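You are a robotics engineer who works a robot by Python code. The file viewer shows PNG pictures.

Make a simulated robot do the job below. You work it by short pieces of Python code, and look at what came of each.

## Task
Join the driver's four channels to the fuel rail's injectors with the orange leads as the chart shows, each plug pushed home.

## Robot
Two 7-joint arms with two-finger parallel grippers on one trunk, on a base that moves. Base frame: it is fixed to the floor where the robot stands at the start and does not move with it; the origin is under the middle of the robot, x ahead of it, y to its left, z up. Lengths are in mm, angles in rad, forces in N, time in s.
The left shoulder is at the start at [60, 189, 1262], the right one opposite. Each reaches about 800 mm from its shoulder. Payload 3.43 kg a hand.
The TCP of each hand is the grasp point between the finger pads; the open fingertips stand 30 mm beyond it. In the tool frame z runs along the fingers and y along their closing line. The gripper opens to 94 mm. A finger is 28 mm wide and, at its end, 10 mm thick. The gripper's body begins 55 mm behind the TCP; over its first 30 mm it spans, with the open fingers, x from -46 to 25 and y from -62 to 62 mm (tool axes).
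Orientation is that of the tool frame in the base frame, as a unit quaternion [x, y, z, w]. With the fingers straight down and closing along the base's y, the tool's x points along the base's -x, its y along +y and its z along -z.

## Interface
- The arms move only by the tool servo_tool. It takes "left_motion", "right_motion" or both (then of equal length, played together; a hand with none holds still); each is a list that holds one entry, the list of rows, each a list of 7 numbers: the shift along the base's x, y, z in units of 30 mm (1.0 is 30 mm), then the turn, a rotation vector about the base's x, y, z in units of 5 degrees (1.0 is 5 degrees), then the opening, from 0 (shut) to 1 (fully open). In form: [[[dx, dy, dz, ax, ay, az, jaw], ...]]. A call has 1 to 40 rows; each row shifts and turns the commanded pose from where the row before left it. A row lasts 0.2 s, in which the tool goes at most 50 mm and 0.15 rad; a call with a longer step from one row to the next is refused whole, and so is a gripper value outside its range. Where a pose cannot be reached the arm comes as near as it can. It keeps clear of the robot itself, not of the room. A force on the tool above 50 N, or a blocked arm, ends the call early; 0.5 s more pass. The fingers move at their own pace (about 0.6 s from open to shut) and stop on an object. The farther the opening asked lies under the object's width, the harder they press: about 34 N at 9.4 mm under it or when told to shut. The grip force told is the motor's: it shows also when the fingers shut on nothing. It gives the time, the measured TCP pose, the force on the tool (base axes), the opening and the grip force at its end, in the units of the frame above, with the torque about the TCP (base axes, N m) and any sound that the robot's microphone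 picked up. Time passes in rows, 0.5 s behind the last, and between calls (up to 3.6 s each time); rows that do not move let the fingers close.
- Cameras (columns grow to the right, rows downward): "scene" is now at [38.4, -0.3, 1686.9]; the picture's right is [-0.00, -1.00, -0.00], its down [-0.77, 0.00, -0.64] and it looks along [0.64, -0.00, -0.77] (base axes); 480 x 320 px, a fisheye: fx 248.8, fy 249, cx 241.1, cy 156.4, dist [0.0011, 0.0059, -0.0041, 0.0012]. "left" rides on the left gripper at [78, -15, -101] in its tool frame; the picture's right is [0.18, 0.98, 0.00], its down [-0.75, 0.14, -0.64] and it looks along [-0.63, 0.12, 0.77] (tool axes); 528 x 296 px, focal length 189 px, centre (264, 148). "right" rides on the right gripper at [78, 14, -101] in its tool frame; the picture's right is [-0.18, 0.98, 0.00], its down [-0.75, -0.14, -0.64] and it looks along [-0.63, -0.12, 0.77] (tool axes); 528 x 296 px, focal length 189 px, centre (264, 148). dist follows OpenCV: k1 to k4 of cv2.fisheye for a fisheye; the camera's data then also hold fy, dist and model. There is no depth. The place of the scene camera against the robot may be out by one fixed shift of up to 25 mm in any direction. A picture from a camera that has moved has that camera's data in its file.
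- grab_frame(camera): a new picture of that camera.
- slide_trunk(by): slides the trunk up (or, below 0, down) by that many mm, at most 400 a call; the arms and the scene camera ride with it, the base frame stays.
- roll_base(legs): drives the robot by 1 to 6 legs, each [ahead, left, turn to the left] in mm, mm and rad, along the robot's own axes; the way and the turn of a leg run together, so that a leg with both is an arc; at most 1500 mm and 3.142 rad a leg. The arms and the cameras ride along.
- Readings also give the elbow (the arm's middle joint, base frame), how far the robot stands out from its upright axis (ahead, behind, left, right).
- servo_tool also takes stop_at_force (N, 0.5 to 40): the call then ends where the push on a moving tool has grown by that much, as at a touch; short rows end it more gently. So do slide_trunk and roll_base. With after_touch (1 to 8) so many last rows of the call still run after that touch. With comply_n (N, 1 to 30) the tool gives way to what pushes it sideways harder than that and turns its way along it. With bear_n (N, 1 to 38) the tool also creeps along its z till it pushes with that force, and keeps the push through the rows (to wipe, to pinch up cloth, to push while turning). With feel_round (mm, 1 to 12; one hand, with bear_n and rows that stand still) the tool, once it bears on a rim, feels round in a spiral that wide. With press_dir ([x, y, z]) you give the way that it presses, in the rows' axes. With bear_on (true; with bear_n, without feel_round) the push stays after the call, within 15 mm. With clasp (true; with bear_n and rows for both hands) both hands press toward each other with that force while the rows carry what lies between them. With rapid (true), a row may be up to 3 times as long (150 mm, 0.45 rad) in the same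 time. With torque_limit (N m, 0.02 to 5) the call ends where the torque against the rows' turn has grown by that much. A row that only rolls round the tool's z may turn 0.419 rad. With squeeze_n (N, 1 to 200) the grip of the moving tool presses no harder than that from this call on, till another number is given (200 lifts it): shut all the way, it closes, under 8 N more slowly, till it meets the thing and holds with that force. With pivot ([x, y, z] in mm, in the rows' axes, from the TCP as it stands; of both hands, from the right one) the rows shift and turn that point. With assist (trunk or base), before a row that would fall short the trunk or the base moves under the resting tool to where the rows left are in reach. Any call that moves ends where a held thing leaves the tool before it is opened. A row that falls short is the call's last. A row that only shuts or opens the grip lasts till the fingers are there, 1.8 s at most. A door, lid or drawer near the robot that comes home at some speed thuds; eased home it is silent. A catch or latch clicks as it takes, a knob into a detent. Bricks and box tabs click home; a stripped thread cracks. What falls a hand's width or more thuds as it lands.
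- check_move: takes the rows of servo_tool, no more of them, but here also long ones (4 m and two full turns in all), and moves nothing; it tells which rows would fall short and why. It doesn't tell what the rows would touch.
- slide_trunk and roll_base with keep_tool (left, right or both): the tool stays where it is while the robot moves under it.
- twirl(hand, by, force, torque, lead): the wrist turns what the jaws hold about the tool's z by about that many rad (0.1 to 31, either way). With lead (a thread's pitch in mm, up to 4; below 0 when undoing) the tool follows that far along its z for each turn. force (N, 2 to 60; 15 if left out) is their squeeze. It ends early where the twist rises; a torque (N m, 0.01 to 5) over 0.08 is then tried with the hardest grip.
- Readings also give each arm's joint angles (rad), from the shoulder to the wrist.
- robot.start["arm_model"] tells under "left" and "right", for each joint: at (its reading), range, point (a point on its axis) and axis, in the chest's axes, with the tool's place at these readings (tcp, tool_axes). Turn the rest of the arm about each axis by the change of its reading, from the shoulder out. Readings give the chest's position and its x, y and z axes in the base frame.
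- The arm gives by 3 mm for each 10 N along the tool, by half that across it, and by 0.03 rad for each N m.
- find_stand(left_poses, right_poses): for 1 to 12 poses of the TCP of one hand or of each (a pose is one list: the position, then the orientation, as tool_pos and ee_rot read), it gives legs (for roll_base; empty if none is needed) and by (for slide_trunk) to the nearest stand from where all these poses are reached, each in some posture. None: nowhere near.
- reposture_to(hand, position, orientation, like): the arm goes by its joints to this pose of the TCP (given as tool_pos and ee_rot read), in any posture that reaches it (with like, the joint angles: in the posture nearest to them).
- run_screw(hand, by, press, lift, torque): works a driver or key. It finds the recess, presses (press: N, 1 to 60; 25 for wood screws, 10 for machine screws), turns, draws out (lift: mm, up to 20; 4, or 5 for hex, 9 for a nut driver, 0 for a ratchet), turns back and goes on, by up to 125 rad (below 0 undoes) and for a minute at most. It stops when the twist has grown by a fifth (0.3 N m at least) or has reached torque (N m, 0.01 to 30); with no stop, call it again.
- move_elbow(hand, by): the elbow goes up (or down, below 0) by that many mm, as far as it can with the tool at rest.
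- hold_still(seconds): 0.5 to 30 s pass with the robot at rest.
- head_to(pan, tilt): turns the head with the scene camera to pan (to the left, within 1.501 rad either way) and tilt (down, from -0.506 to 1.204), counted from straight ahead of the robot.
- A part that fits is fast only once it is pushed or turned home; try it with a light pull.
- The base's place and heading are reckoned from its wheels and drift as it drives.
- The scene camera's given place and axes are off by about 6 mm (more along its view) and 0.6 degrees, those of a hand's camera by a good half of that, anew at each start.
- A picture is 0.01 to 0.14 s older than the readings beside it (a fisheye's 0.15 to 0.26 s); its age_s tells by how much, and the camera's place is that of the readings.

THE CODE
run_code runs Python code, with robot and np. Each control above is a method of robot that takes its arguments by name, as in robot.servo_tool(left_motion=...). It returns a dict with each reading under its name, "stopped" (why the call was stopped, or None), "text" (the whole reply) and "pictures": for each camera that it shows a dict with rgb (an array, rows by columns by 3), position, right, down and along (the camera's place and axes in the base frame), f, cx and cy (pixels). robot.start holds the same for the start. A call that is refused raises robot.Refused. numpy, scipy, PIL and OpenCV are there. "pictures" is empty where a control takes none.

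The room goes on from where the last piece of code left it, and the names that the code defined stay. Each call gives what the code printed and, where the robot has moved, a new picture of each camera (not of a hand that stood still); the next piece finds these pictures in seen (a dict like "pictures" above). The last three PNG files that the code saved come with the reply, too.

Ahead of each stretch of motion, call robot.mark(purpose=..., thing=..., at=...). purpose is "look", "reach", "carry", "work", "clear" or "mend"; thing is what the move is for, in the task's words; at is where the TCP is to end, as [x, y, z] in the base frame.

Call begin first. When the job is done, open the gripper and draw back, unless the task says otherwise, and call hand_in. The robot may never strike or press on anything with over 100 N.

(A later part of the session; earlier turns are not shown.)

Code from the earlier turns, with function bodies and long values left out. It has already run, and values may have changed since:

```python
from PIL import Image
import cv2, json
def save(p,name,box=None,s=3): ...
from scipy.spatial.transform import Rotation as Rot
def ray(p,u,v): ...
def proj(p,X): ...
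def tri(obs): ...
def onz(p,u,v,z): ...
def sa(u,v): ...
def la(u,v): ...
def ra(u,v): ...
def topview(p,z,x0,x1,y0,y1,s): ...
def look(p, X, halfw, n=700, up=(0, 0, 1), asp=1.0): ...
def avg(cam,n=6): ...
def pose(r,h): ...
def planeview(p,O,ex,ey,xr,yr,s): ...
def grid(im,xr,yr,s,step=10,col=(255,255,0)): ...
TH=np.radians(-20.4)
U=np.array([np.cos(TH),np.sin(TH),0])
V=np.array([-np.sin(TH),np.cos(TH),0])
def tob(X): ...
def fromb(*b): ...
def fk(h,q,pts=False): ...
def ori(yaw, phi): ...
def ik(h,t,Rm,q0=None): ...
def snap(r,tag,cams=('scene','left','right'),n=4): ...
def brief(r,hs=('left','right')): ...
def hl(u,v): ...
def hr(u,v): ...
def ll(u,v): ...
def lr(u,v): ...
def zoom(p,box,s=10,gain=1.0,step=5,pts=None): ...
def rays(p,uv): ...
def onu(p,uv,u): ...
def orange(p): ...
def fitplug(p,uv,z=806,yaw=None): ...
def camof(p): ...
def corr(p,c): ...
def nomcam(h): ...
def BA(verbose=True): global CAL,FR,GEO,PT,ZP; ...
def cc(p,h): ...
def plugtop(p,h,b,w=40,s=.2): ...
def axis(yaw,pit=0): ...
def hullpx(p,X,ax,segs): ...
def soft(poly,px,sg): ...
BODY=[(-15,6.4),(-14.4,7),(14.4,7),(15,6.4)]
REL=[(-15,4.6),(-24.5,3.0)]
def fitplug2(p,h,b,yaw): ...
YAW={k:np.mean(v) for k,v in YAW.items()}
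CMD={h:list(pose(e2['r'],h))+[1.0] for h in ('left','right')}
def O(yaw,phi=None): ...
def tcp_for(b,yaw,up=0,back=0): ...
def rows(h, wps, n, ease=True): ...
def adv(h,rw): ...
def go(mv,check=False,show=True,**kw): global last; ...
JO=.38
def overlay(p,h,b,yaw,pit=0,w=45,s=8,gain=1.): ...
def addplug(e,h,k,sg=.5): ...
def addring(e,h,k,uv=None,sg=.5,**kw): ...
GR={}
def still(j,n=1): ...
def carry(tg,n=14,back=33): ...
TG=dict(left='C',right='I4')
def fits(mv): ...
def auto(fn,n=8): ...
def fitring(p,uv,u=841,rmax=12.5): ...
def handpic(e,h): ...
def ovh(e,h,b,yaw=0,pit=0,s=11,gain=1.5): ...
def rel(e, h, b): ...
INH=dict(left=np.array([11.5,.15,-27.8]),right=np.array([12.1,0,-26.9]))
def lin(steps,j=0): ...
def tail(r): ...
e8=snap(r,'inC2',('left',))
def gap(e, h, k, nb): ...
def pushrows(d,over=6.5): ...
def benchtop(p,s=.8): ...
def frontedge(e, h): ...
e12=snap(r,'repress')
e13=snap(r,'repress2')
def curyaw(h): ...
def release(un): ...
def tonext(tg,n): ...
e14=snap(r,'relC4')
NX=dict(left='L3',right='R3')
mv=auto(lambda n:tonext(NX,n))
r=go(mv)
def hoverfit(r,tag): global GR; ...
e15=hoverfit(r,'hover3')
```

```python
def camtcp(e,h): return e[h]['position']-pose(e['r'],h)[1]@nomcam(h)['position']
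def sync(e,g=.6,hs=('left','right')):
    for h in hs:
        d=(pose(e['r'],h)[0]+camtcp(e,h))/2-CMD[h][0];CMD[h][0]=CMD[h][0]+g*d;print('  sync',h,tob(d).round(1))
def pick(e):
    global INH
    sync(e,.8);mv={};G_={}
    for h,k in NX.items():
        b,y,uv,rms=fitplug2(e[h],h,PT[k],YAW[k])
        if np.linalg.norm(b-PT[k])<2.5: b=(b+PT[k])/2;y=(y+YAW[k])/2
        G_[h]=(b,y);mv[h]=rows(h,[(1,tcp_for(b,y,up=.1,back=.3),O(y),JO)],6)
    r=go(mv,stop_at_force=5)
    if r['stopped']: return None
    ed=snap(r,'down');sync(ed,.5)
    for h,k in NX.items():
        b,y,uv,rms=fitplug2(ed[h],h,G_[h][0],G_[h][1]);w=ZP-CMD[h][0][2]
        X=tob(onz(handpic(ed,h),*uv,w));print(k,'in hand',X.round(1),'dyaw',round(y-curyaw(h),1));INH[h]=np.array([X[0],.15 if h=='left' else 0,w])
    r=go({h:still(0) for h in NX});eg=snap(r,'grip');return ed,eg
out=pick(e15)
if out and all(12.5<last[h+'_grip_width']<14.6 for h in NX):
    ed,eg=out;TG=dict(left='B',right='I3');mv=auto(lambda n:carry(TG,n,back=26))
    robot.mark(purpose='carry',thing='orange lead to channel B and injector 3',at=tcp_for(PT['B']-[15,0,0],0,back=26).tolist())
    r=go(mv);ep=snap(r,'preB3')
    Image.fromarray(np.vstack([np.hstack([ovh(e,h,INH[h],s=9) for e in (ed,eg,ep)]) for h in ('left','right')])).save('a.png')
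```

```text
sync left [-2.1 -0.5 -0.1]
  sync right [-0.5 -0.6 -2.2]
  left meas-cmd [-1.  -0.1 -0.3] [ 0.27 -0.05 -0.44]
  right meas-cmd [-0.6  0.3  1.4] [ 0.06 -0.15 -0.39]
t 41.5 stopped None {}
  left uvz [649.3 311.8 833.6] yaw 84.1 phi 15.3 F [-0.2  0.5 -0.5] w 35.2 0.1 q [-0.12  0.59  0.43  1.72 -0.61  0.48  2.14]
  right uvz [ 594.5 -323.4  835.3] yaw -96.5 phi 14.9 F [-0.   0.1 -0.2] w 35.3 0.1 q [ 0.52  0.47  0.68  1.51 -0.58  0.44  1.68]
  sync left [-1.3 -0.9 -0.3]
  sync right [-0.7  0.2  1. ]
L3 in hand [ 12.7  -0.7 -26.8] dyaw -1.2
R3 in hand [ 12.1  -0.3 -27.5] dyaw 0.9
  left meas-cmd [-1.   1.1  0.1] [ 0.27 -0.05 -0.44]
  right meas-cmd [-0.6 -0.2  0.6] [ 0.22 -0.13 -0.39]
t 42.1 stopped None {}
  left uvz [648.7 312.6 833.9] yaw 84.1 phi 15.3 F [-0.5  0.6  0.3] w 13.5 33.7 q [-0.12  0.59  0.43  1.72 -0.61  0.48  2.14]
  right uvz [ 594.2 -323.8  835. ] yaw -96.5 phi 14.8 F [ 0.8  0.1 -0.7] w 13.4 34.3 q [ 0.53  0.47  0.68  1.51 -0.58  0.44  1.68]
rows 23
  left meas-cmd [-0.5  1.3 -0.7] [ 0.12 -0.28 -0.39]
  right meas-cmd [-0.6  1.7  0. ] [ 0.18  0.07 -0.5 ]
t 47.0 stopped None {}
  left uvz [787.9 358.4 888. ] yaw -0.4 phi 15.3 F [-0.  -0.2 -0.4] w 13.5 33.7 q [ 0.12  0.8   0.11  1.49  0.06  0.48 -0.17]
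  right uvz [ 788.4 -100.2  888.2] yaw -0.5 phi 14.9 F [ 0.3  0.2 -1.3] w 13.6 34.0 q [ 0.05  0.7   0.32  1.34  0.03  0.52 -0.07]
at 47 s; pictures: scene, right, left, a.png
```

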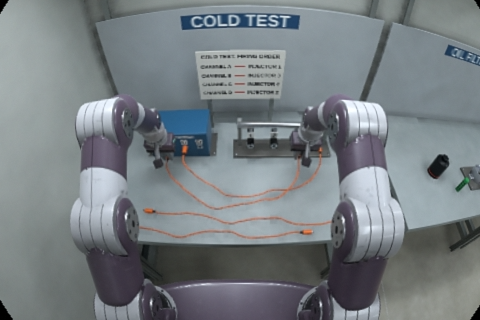

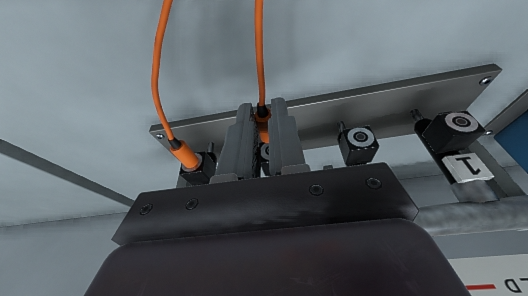

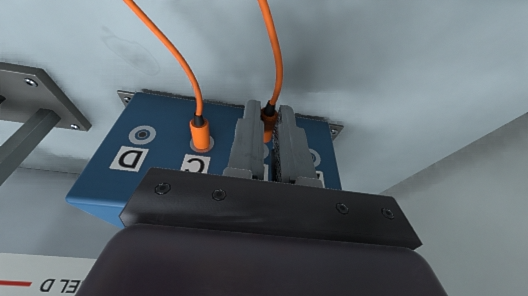

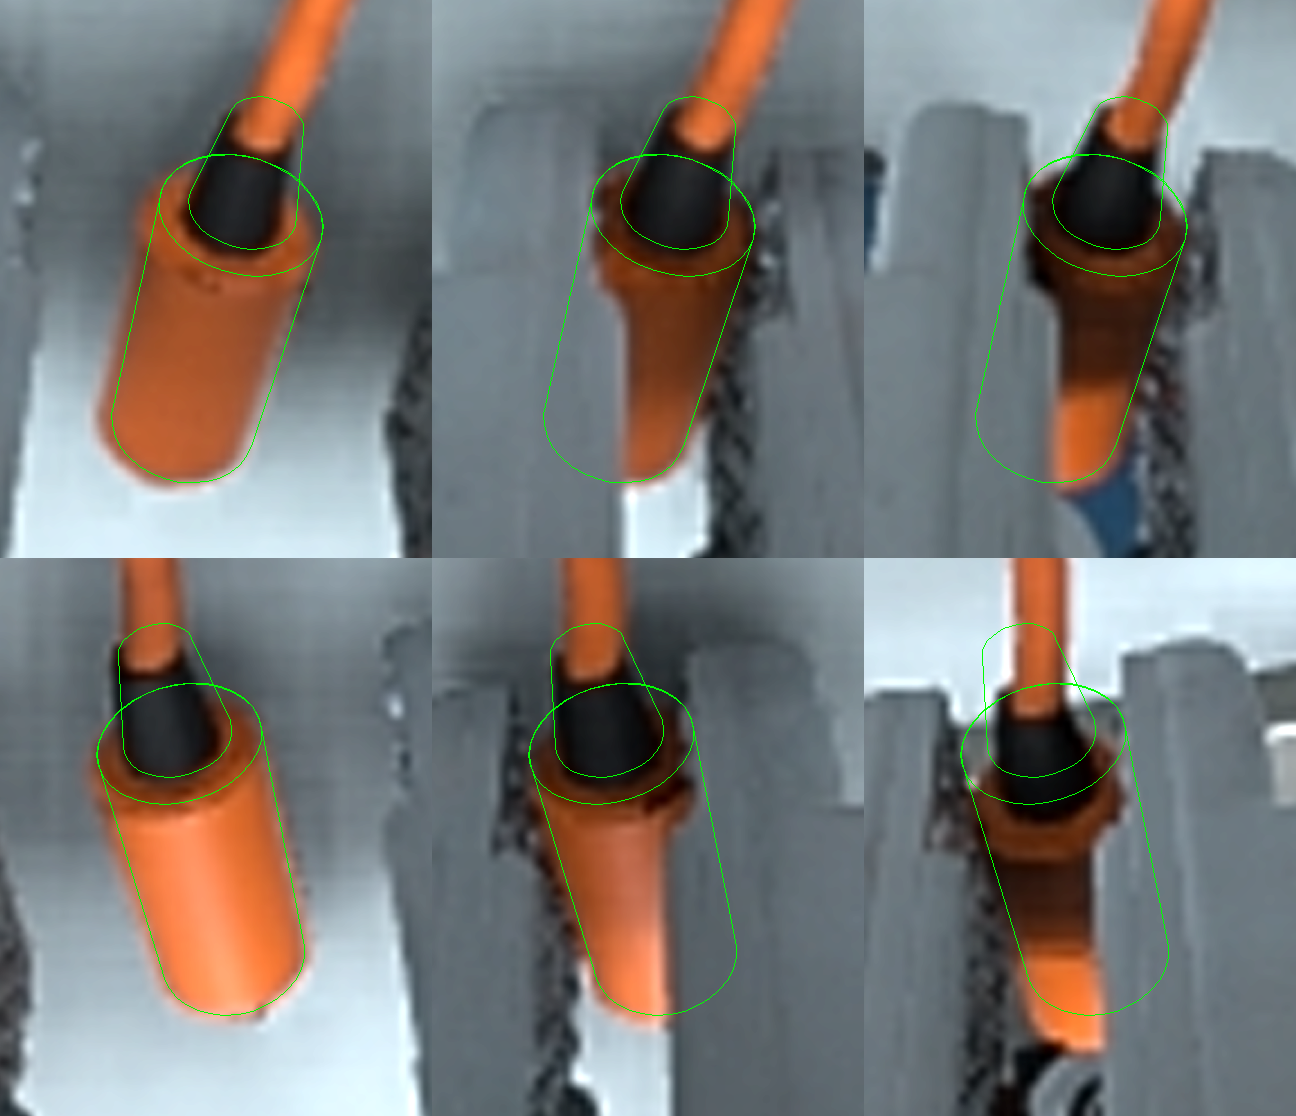

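```python
print([(h,frontedge(eg,h),frontedge(ep,h)) for h in TG])
INH['right'][0]=16.4
for h,k in (('left','D'),('right','I2'),('right','I1')): addring(ep,h,k,sg=.25)
for h,k in (('left','D'),('left','A'),('right','I2'),('right','I3')): addring(e14,h,k,sg=.25)
for k in 'AB': addring(e15,'left',k,sg=.35)
BA(False);print(ZP,GEO)
def aim(e):
    D={}
    for h,k in TG.items():
        s=PT[k]-[15,0,0];a=rel(e,h,s)-INH[h];b=s-tob(pose(e['r'],h)[0])-INH[h];c=s-tob(CMD[h][0])-INH[h]
        print(h,'cam',a.round(1),'tcp',b.round(1),'cmd',c.round(1));D[h]=a*[.5,.7,.5]+b*[.25,.2,.25]+c*[.25,.1,.25]
    return D
for h in TG: CMD[h][1]=Rot.from_rotvec(.8*Rot.from_matrix(pose(last,h)[1]@CMD[h][1].T).as_rotvec()).as_matrix()@CMD[h][1]
DD=aim(ep);print(DD)
def ovs(e,h,k,s=11):
    box=(236,88,296,176);im=zoom(e[h],box,s,1.5,0);q=handpic(e,h)
    for sg in (BODY,REL): cv2.polylines(im,[np.round((hullpx(q,fromb(INH[h]),axis(0),sg)-box[:2])*s).astype(np.int32)],True,(0,255,0),1)
    for rr in (3.6,6.5,11.1): cv2.polylines(im,[np.round((hullpx(cc(e[h],h),fromb(PT[k]),axis(0),[(0,rr)])-box[:2])*s).astype(np.int32)],True,(255,0,255),1)
    return im
Image.fromarray(np.hstack([ovs(ep,h,k) for h,k in TG.items()])).save('a.png')
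```

```text
[('left', array([30.2, 31.6, 25. ]), array([27.1, 28.1, 28.6])), ('right', array([28.5, 29.2, 29.8]), array([32.1, 32.4, 32.7]))]
D left [142.1 134.2] [142.2 133.9] 0.9 [840.3 249.2 861.6]
I2 right [360.2 136.3] [360.8 137.6] 0.88 [840.5 -17.6 859.2]
I1 right [460.8 121.3] [462.2 122.5] 0.77 [840.5  66.6 859.2]
D left [199.7 122.4] [200.6 122. ] 0.9 [840.3 248.5 861.8]
A left [376.9 149.7] [377.1 149.2] 0.9 [839.9 410.8 861.8]
I2 right [484.8  98.1] [485.8  97.8] 0.84 [840.5 -18.2 860.8]
I3 right [369.6 116.5] [370.4 116.2] 0.87 [ 840.6 -102.5  860.8]
A left [ 82.8 169.3] [ 82.7 169.8] 0.93 [839.9 411.  860.6]
B left [ 39.9 139.4] [ 40.2 140. ] 0.88 [840.  356.7 860.9]
806.8726760203798 [840.227 330.009 861.2    54.075  -0.003 840.753 -59.952 860.383  84.355  -0.001   0.553  13.402  30.064   0.675]
left cam [26.  -1.5 -1.9] tcp [24.6 -1.5  0. ] cmd [24.  -0.3 -0.7]
right cam [20.9 -2.   1. ] tcp [21.  -1.9 -0.3] cmd [20.4 -0.2 -0.3]
{'left': array([25.171, -1.346, -1.112]), 'right': array([20.783, -1.823,  0.37 ])}
at 47 s; pictures: a.png
```

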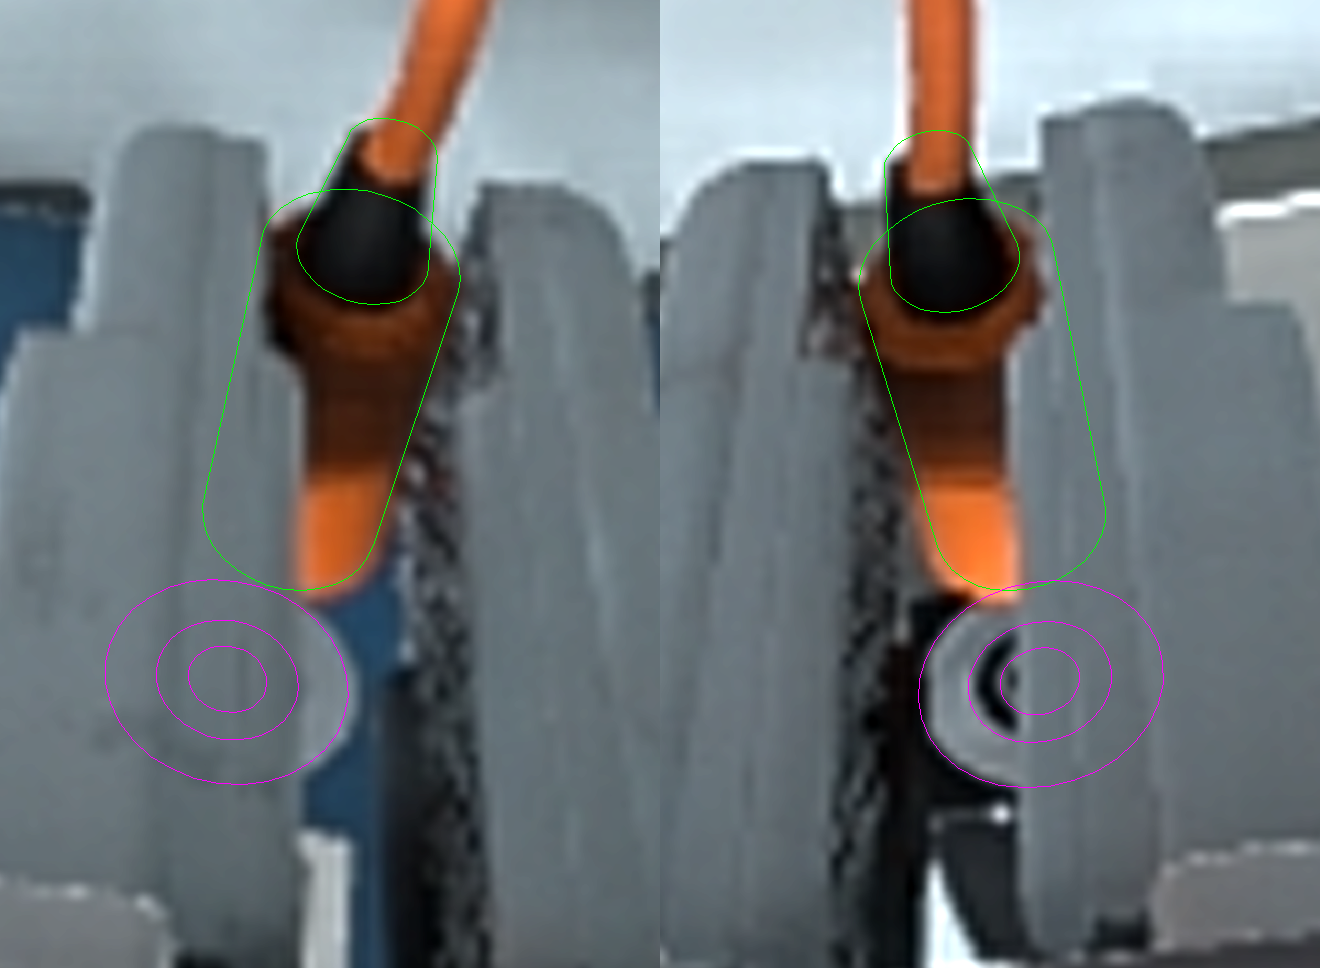

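```python
NAME=dict(A='channel A',B='channel B',C='channel C',D='channel D',I1='injector 1',I2='injector 2',I3='injector 3',I4='injector 4')
def push(h,d,over=6.5):
    k=TG[h];robot.mark(purpose='work',thing='plug into '+NAME[k],at=(CMD[h][0]+fromb(np.array(d))).tolist())
    print(h,'expected seat u',round(tob(CMD[h][0])[0]+d[0],1))
    r=go({h:pushrows(d,over)},stop_at_force=20);return r
sync(ep,.8)
r=push('left',[25.2,-1.0,-.8])
if r.get('heard')=='snap': r=push('right',[20.8,-1.8,.4])
ei=snap(r,'inB3');brief(r)
print(frontedge(ei,'left'),gap(ei,'left','B','D'));print(frontedge(ei,'right'),gap(ei,'right','I3',['I2']))
Image.fromarray(np.hstack([ovs(ei,h,k) for h,k in TG.items()])).save('a.png')
```

```text
sync left [-1.1  1.2  0.4]
  sync right [-0.4  1.9 -0.8]
left expected seat u 812.7
  left meas-cmd [-5.7  0.5 -0.5] [-0.02  0.64  0.16]
t 50.6 stopped None {'heard': 'snap'}
  left uvz [813.5 357.6 887.7] yaw -0.2 phi 14.6 F [-15.4   0.9   3.8] w 13.5 33.6 q [ 0.11  0.91  0.06  1.33  0.05  0.59 -0.14]
right expected seat u 809.5
  right meas-cmd [-5.3 -0.5 -0.6] [0.49 0.46 0.32]
t 54.2 stopped None {'heard': 'snap'}
  right uvz [ 810.6 -102.7  887.4] yaw -0.2 phi 14.5 F [-7.6  5.3 -0.6] w 13.5 33.8 q [ 0.06  0.81  0.26  1.21  0.04  0.61 -0.09]
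t 54.2 stopped None {'heard': 'snap'}
  left uvz [813.4 357.7 887.6] yaw -0.3 phi 14.6 F [-14.9  -0.7   2.1] w 13.5 34.0 q [ 0.11  0.91  0.06  1.33  0.05  0.59 -0.14]
  right uvz [ 810.6 -102.7  887.4] yaw -0.2 phi 14.5 F [-7.6  5.3 -0.6] w 13.5 33.8 q [ 0.06  0.81  0.26  1.21  0.04  0.61 -0.09]
[26.8 27.7 33.6] [('D', [-0.39, -0.2], 0.91)]
[30.6 30.8 31.3] [('I2', [-1.3, -0.08], 0.88)]
at 54 s; pictures: scene, right, left, a.png
```

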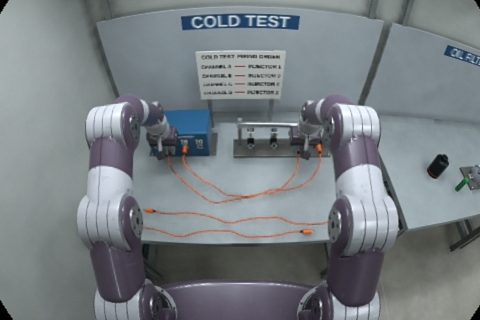

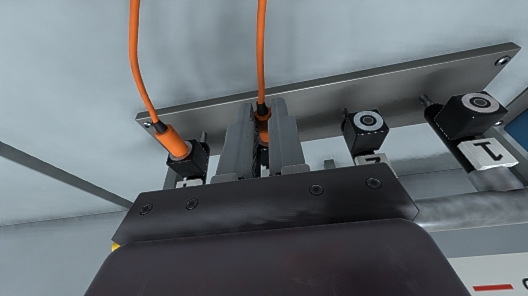

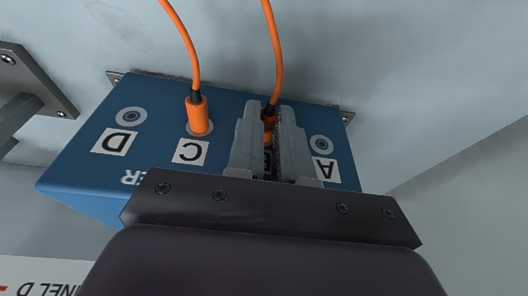

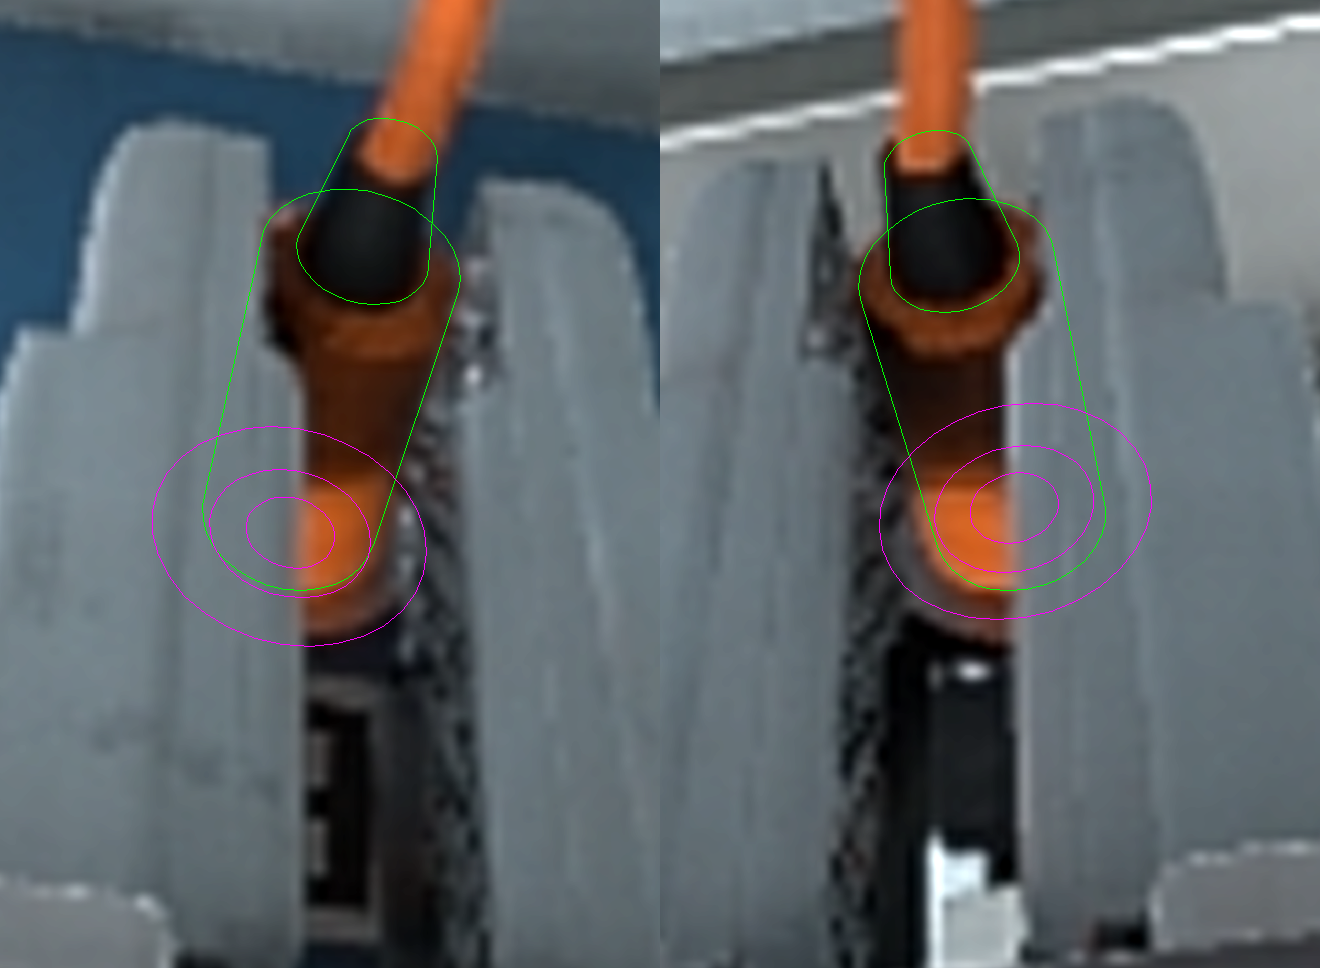

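```python
def tug(d):
    robot.mark(purpose='work',thing='light pull on both seated plugs',at=pose(last,'left')[0].tolist())
    return go({h:lin([[-x*w,0,0] for w in (.35,.4,.25)])+still(0,2) for h,x in d.items()})
r=tug(dict(left=6.8,right=4.8));et=snap(r,'tugB3')
print(frontedge(et,'left'),gap(et,'left','B','D'));print(frontedge(et,'right'),gap(et,'right','I3',['I2']))
Image.fromarray(benchtop(et['scene'])).save('b.png')
```

```text
left meas-cmd [ 0.7  0.5 -0.9] [0.05 0.19 0.29]
  right meas-cmd [-0.3 -0.3 -0.9] [0.23 0.06 0.17]
t 55.3 stopped None {}
  left uvz [813.2 357.6 887.3] yaw -0.1 phi 15.0 F [-1.3  1.2  0.8] w 13.5 33.6 q [ 0.11  0.89  0.07  1.36  0.05  0.56 -0.14]
  right uvz [ 810.9 -102.5  887.1] yaw -0.3 phi 14.9 F [-0.   2.1 -3.3] w 13.5 34.0 q [ 0.06  0.79  0.27  1.24  0.04  0.58 -0.09]
[26.8 27.8 33.6] [('D', [-0.14, -0.49], 0.89)]
[30.2 30.6 31.1] [('I2', [-1.75, 0.04], 0.86)]
at 55 s; pictures: scene, b.png
```

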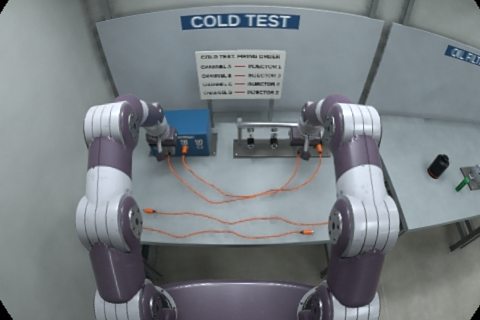

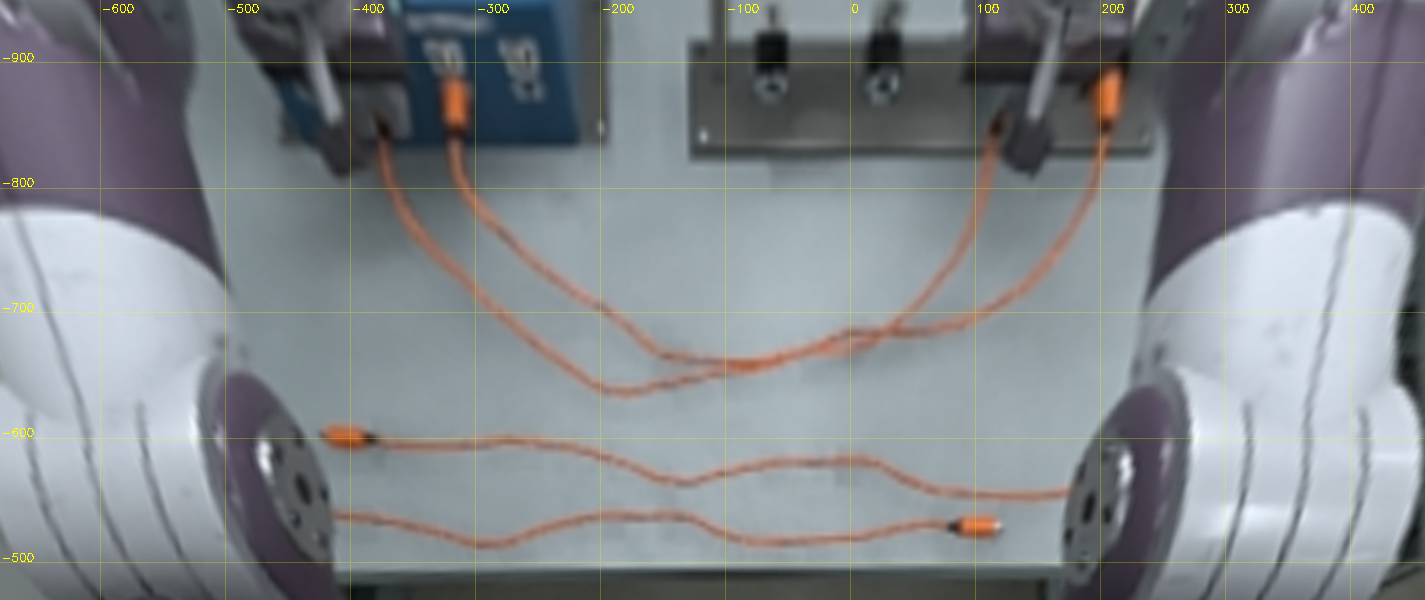

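```python
r=go({'left':lin([[-.9,0,0]]*2)+still(0,2),'right':lin([[-.7,0,0]]*2)+still(0,2)});et2=snap(r,'tugB3b')
print(frontedge(et2,'left'),gap(et2,'left','B','D'));print(frontedge(et2,'right'),gap(et2,'right','I3',['I2']))
def slack(e,h,k,nb): return np.mean([g[1][0] for g in gap(e,h,k,nb)])-np.mean(frontedge(e,h)[:2])
dl=slack(et2,'left','B','D')-slack(ei,'left','B','D');dr=slack(et2,'right','I3',['I2'])-slack(ei,'right','I3',['I2']);print(dl,dr)
def letgo():
    robot.mark(purpose='clear',thing='seated plugs',at=pose(last,'left')[0].tolist())
    return go({h:still(JO) for h in TG})
if max(dl,dr)<.55:
    r=letgo();er=snap(r,'relB3')
    Image.fromarray(np.hstack([ovs(er,h,k) for h,k in TG.items()])).save('a.png')
```

```text
left meas-cmd [ 3.5  0.8 -1.5] [ 0.14 -0.27  0.17]
  right meas-cmd [ 0.7 -0.3 -1. ] [ 0.26 -0.18  0.27]
t 56.2 stopped None {}
  left uvz [814.1 357.9 886.7] yaw -0.2 phi 15.5 F [ 3.7 -0.4 -0.3] w 13.5 33.8 q [ 0.11  0.88  0.08  1.38  0.05  0.54 -0.16]
  right uvz [ 810.5 -102.5  887. ] yaw -0.2 phi 15.1 F [ 3.4  3.  -2.6] w 13.5 33.6 q [ 0.06  0.78  0.28  1.25  0.04  0.57 -0.09]
[27.1 28.1 28.1] [('D', [0.1, -0.42], 0.9)]
[30.4 30.8 31.2] [('I2', [-1.3, 0.06], 0.86)]
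0.14000000000000057 0.09999999999999787
  left meas-cmd [ 2.9  1.  -1.2] [ 0.13 -0.15  0.16]
  right meas-cmd [0.2 0.3 0.2] [ 0.14 -0.08  0.14]
t 57.4 stopped None {}
  left uvz [813.5 358.1 887. ] yaw -0.2 phi 15.4 F [ 0.2 -0.7 -0.3] w 35.4 0.0 q [ 0.11  0.88  0.07  1.37  0.05  0.55 -0.16]
  right uvz [ 810.  -101.8  888.2] yaw -0.3 phi 15.0 F [ 0.1 -0.5 -0.5] w 35.2 0.1 q [ 0.05  0.78  0.28  1.25  0.04  0.57 -0.08]
at 57 s; pictures: scene, right, left, a.png
```

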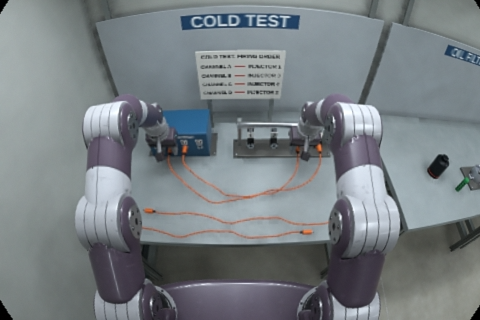

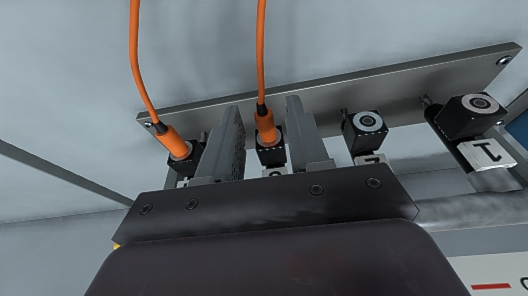

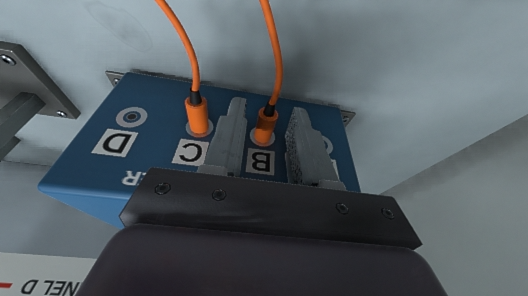

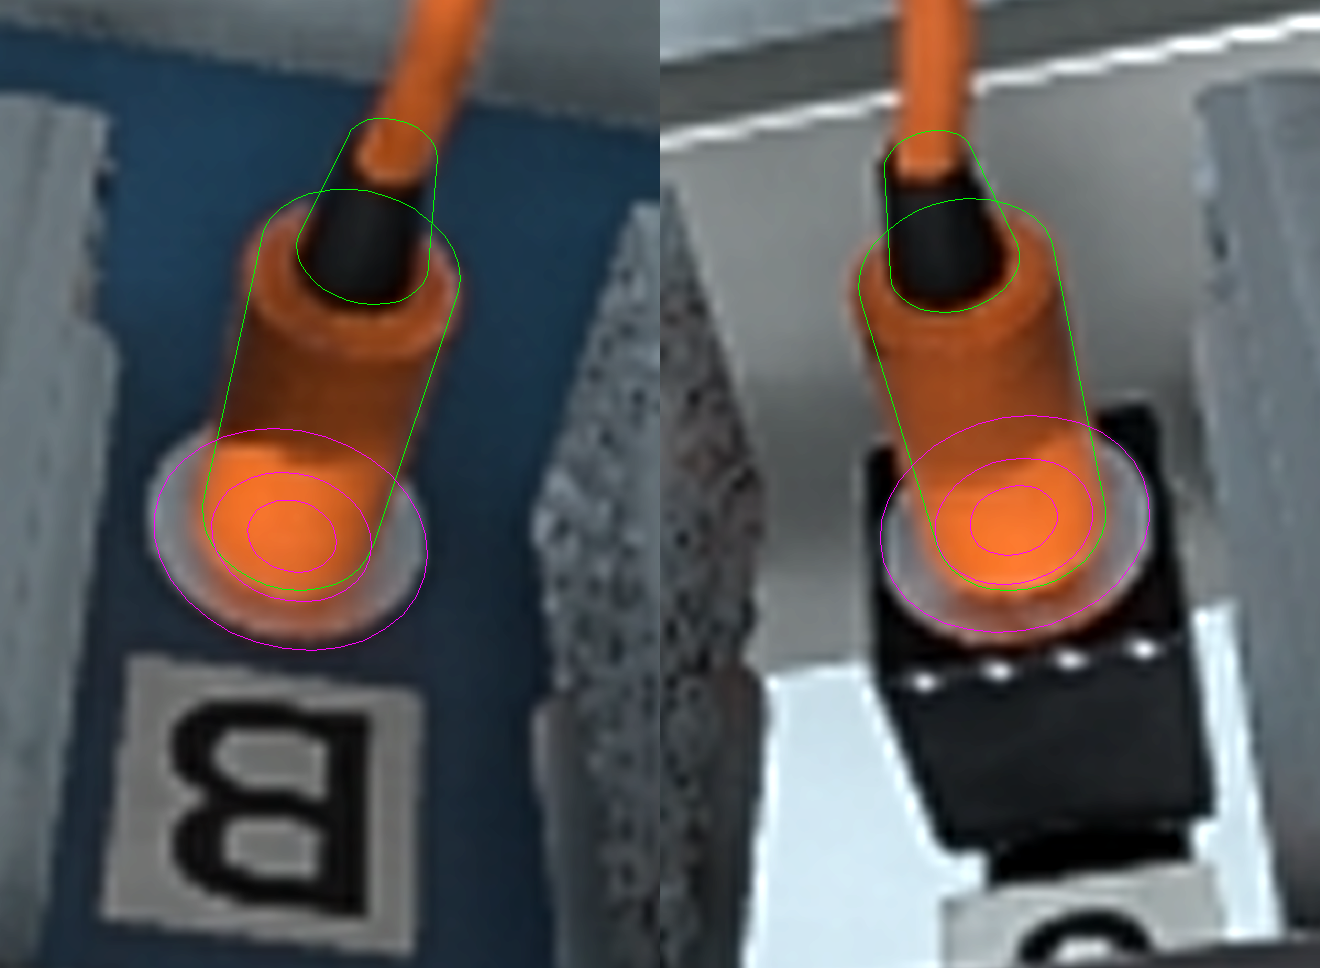

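```python
sync(er,.7)
NX=dict(left='L2',right='R2');mv=auto(lambda n:tonext(NX,n));go(mv,check=True)
robot.mark(purpose='reach',thing='both plugs of the third orange lead',at=tcp_for(PT['L2'],YAW['L2']).tolist())
r=go(mv);eh=hoverfit(r,'hover2')
```

```text
sync left [ 2.2  0.5 -0.9]
  sync right [0.4 0.4 0.3]
rows 24
every row is in reach
  left meas-cmd [-1.8  0.6  0.2] [-0.1  -0.24 -0.05]
  right meas-cmd [ 0.1 -2.8 -1.7] [ 0.12 -0.05  0.16]
t 62.7 stopped None {}
  left uvz [602.8 398.2 874. ] yaw 86.6 phi 14.9 F [-0.9 -0.7 -0.3] w 35.4 0.2 q [ 0.13  0.36  0.49  1.89 -0.66  0.42  2.  ]
  right uvz [ 559.4 -243.1  872.1] yaw -94.5 phi 14.9 F [-0.6 -1.1 -0.5] w 35.2 0.0 q [ 0.37  0.17  0.78  1.77 -0.64  0.42  1.86]
L2 [607.1 408.2 806.9] 85.7 0.12 prior [605.3 408.2 806.9] 86.5 in cmd frame [606.8 409.2 805.7]
R2 [ 560.1 -252.4  806.9] -94.3 0.09 prior [ 558.4 -250.9  806.9] -94.6 in cmd frame [ 558.7 -248.7  807.7]
at 63 s; pictures: scene, right, left, a.png
```

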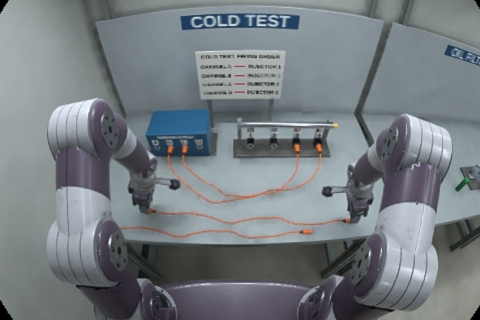

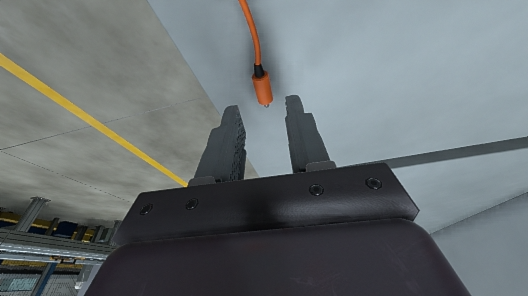

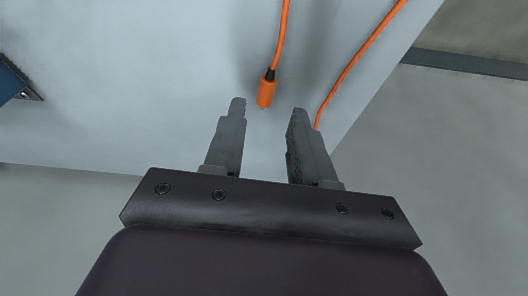

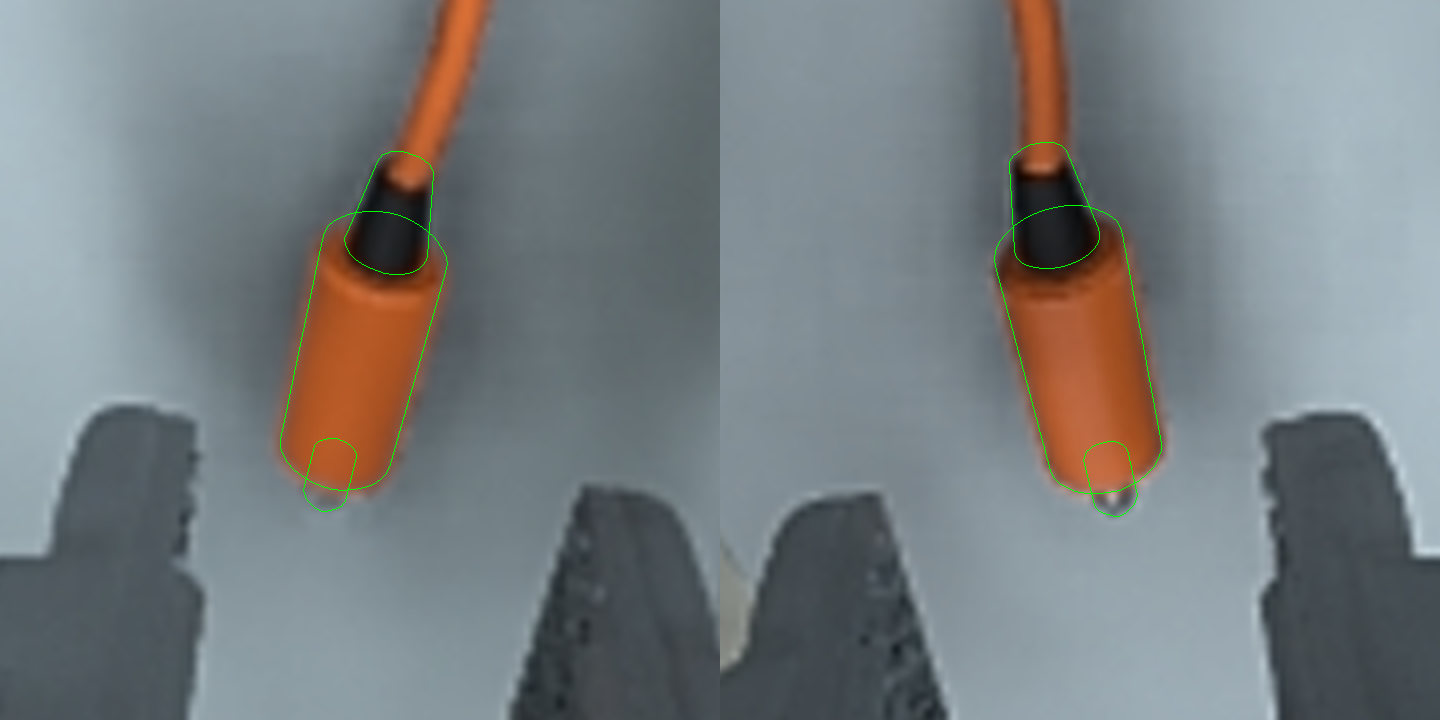

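```python
def pickcarry(eh,tg,tag):
    global ed,eg,ep,TG
    out=pick(eh)
    if out and all(12.5<last[h+'_grip_width']<14.6 for h in NX):
        ed,eg=out;TG=tg;mv=auto(lambda n:carry(TG,n,back=26))
        robot.mark(purpose='carry',thing='orange lead to %s and %s'%(NAME[tg['left']],NAME[tg['right']]),at=tcp_for(PT[tg['left']]-[15,0,0],0,back=26).tolist())
        r=go(mv);ep=snap(r,tag)
        Image.fromarray(np.vstack([np.hstack([ovh(e,h,INH[h],s=9) for e in (ed,eg,ep)]) for h in ('left','right')])).save('a.png')
        Image.fromarray(np.hstack([ovs(ep,h,k) for h,k in TG.items()])).save('b.png')
pickcarry(eh,dict(left='D',right='I2'),'preD2')
```

```text
sync left [-1.  -0.2  0.6]
  sync right [ 0.6 -3.3 -1.2]
  left meas-cmd [-0.  -1.  -1.9] [-0.03 -0.1  -0.04]
  right meas-cmd [-1.8  0.1  1.1] [ 0.12 -0.05 -0.02]
t 64.8 stopped None {}
  left uvz [605.4 396.3 832. ] yaw 86.1 phi 15.0 F [0.5 0.4 0.1] w 35.4 0.1 q [ 0.13  0.43  0.6   1.8  -0.8   0.36  2.14]
  right uvz [ 558.3 -240.7  835. ] yaw -94.5 phi 14.9 F [-0.6 -0.3  0.7] w 35.2 0.1 q [ 0.36  0.22  0.89  1.67 -0.76  0.37  1.99]
  sync left [-0.4 -0.9 -1. ]
  sync right [-1.5 -0.   1.1]
L2 in hand [ 11.5   0.3 -26.5] dyaw -0.8
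R2 in hand [  9.8  -0.2 -27.6] dyaw 0.2
  left meas-cmd [ 0.1 -0.7 -1.2] [-0.03 -0.1  -0.04]
  right meas-cmd [-1.1 -0.2  0.7] [ 0.12 -0.05 -0.02]
t 65.3 stopped None {}
  left uvz [605.4 396.2 832.2] yaw 86.1 phi 15.0 F [-0.1 -0.4 -0.3] w 13.4 33.5 q [ 0.12  0.43  0.6   1.8  -0.8   0.36  2.14]
  right uvz [ 558.3 -240.9  835.1] yaw -94.5 phi 14.9 F [-0.5  0.8  0.2] w 13.7 34.1 q [ 0.36  0.22  0.89  1.68 -0.75  0.37  1.99]
rows 23
  left meas-cmd [-1.4 -0.2  0.6] [-0.17 -0.21 -0.07]
  right meas-cmd [ 0.1  1.  -0.2] [-0.13  0.03  0.17]
t 70.3 stopped None {}
  left uvz [787.5 248.7 889.3] yaw -0.0 phi 15.2 F [-0.1  0.3  0.4] w 13.4 33.9 q [-0.11  0.8   0.12  1.48 -0.06  0.48  0.17]
  right uvz [789.2 -16.7 887.7] yaw 0.2 phi 15.0 F [ 0.5  0.6 -0.9] w 13.7 34.4 q [-0.13  0.72  0.29  1.35 -0.07  0.52  0.18]
at 70 s; pictures: scene, right, left, a.png, b.png
```

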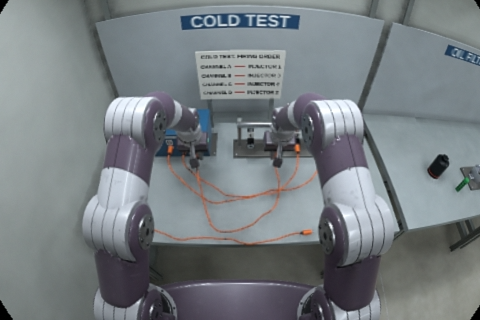

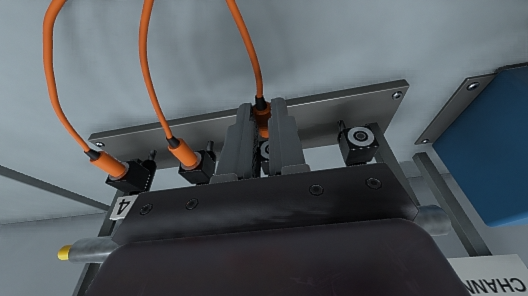

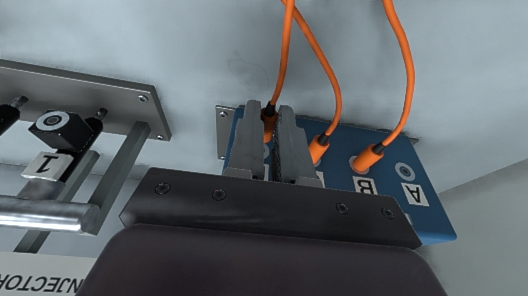

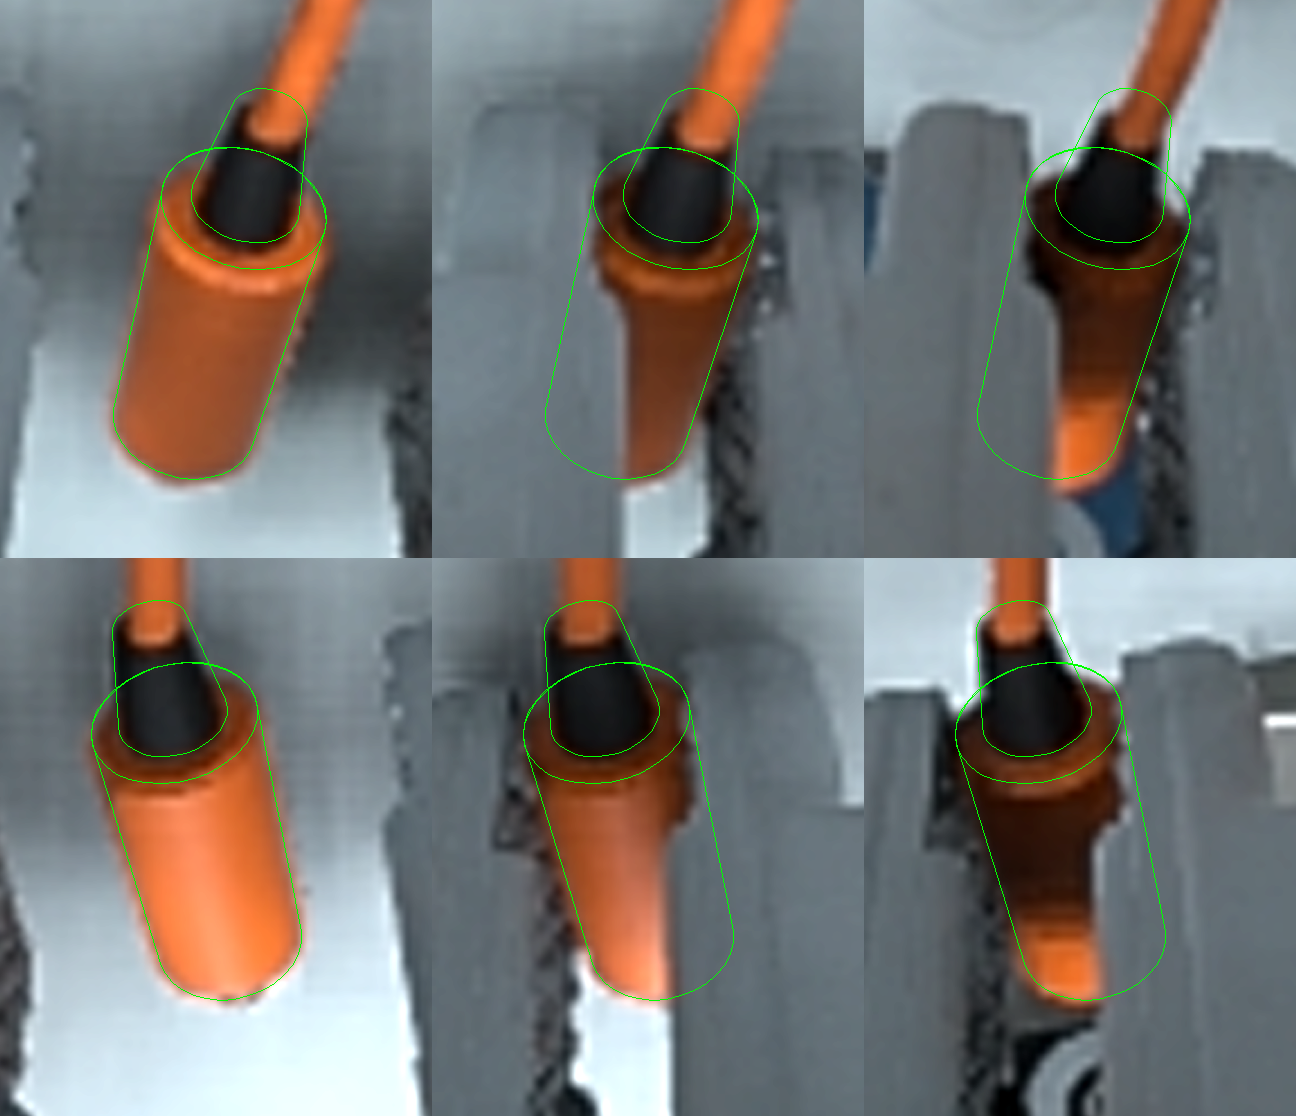

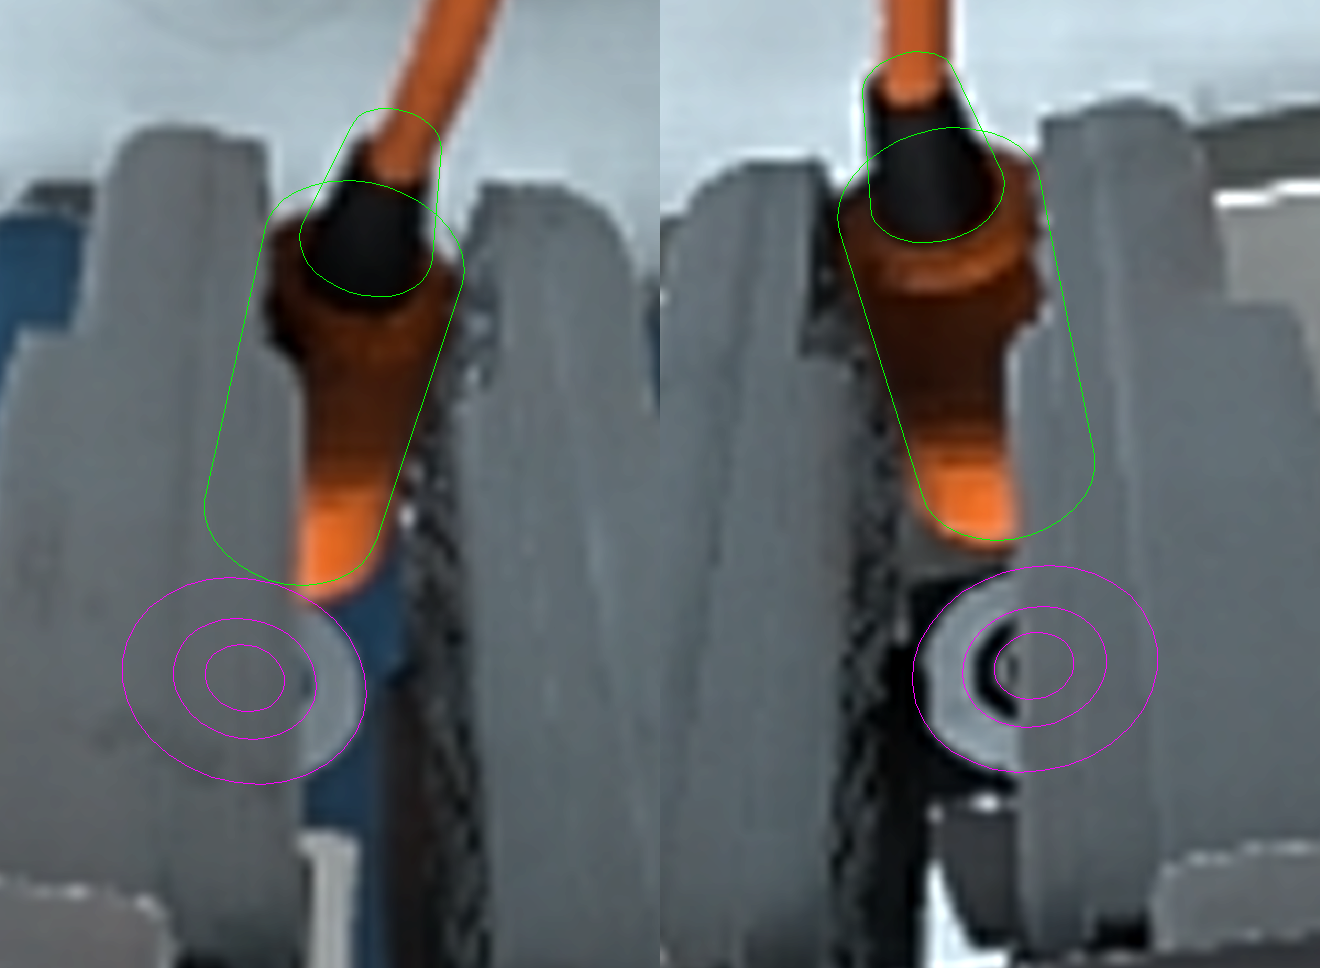

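```python
INH['left'][0]+=.7
for h,k in (('left','A'),('left','I1'),('right','I1')): addring(ep,h,k,sg=.25)
BA(False);print(ZP,GEO);DD=aim(ep);print(DD)
Image.fromarray(np.hstack([ovs(ep,h,k) for h,k in TG.items()])).save('b.png')
def benchtop(p,s=.8):
    xr=(-680,460);yr=(-950,-420);return grid(planeview(p,fromb(-5,14,807),-V,-U,xr,yr,s),xr,yr,s,100)
Image.fromarray(np.vstack([benchtop(eh['scene']),benchtop(avg('scene'))])).save('a.png')
```

```text
A left [404.6 171. ] [406.  170.4] 0.94 [840.  409.  862.2]
I1 left [ 52.3 120. ] [ 54.  119.7] 0.88 [840.7  65.6 860.9]
I1 right [360.2 135.7] [359.4 136. ] 0.86 [840.7  67.3 860.1]
806.9467018762973 [840.352 329.999 861.181  54.096  -0.003 840.588 -59.888 860.511  84.335  -0.001   0.573  13.401  30.044   0.67 ]
left cam [25.3 -0.6 -1.4] tcp [25.8  0.  -1.6] cmd [24.5 -0.2 -1. ]
right cam [26.3 -1.4  0.1] tcp [26.5 -1.   0.4] cmd [26.6  0.1  0.2]
{'left': array([25.216, -0.456, -1.365]), 'right': array([26.411, -1.183,  0.19 ])}
at 70 s; pictures: b.png, a.png
```

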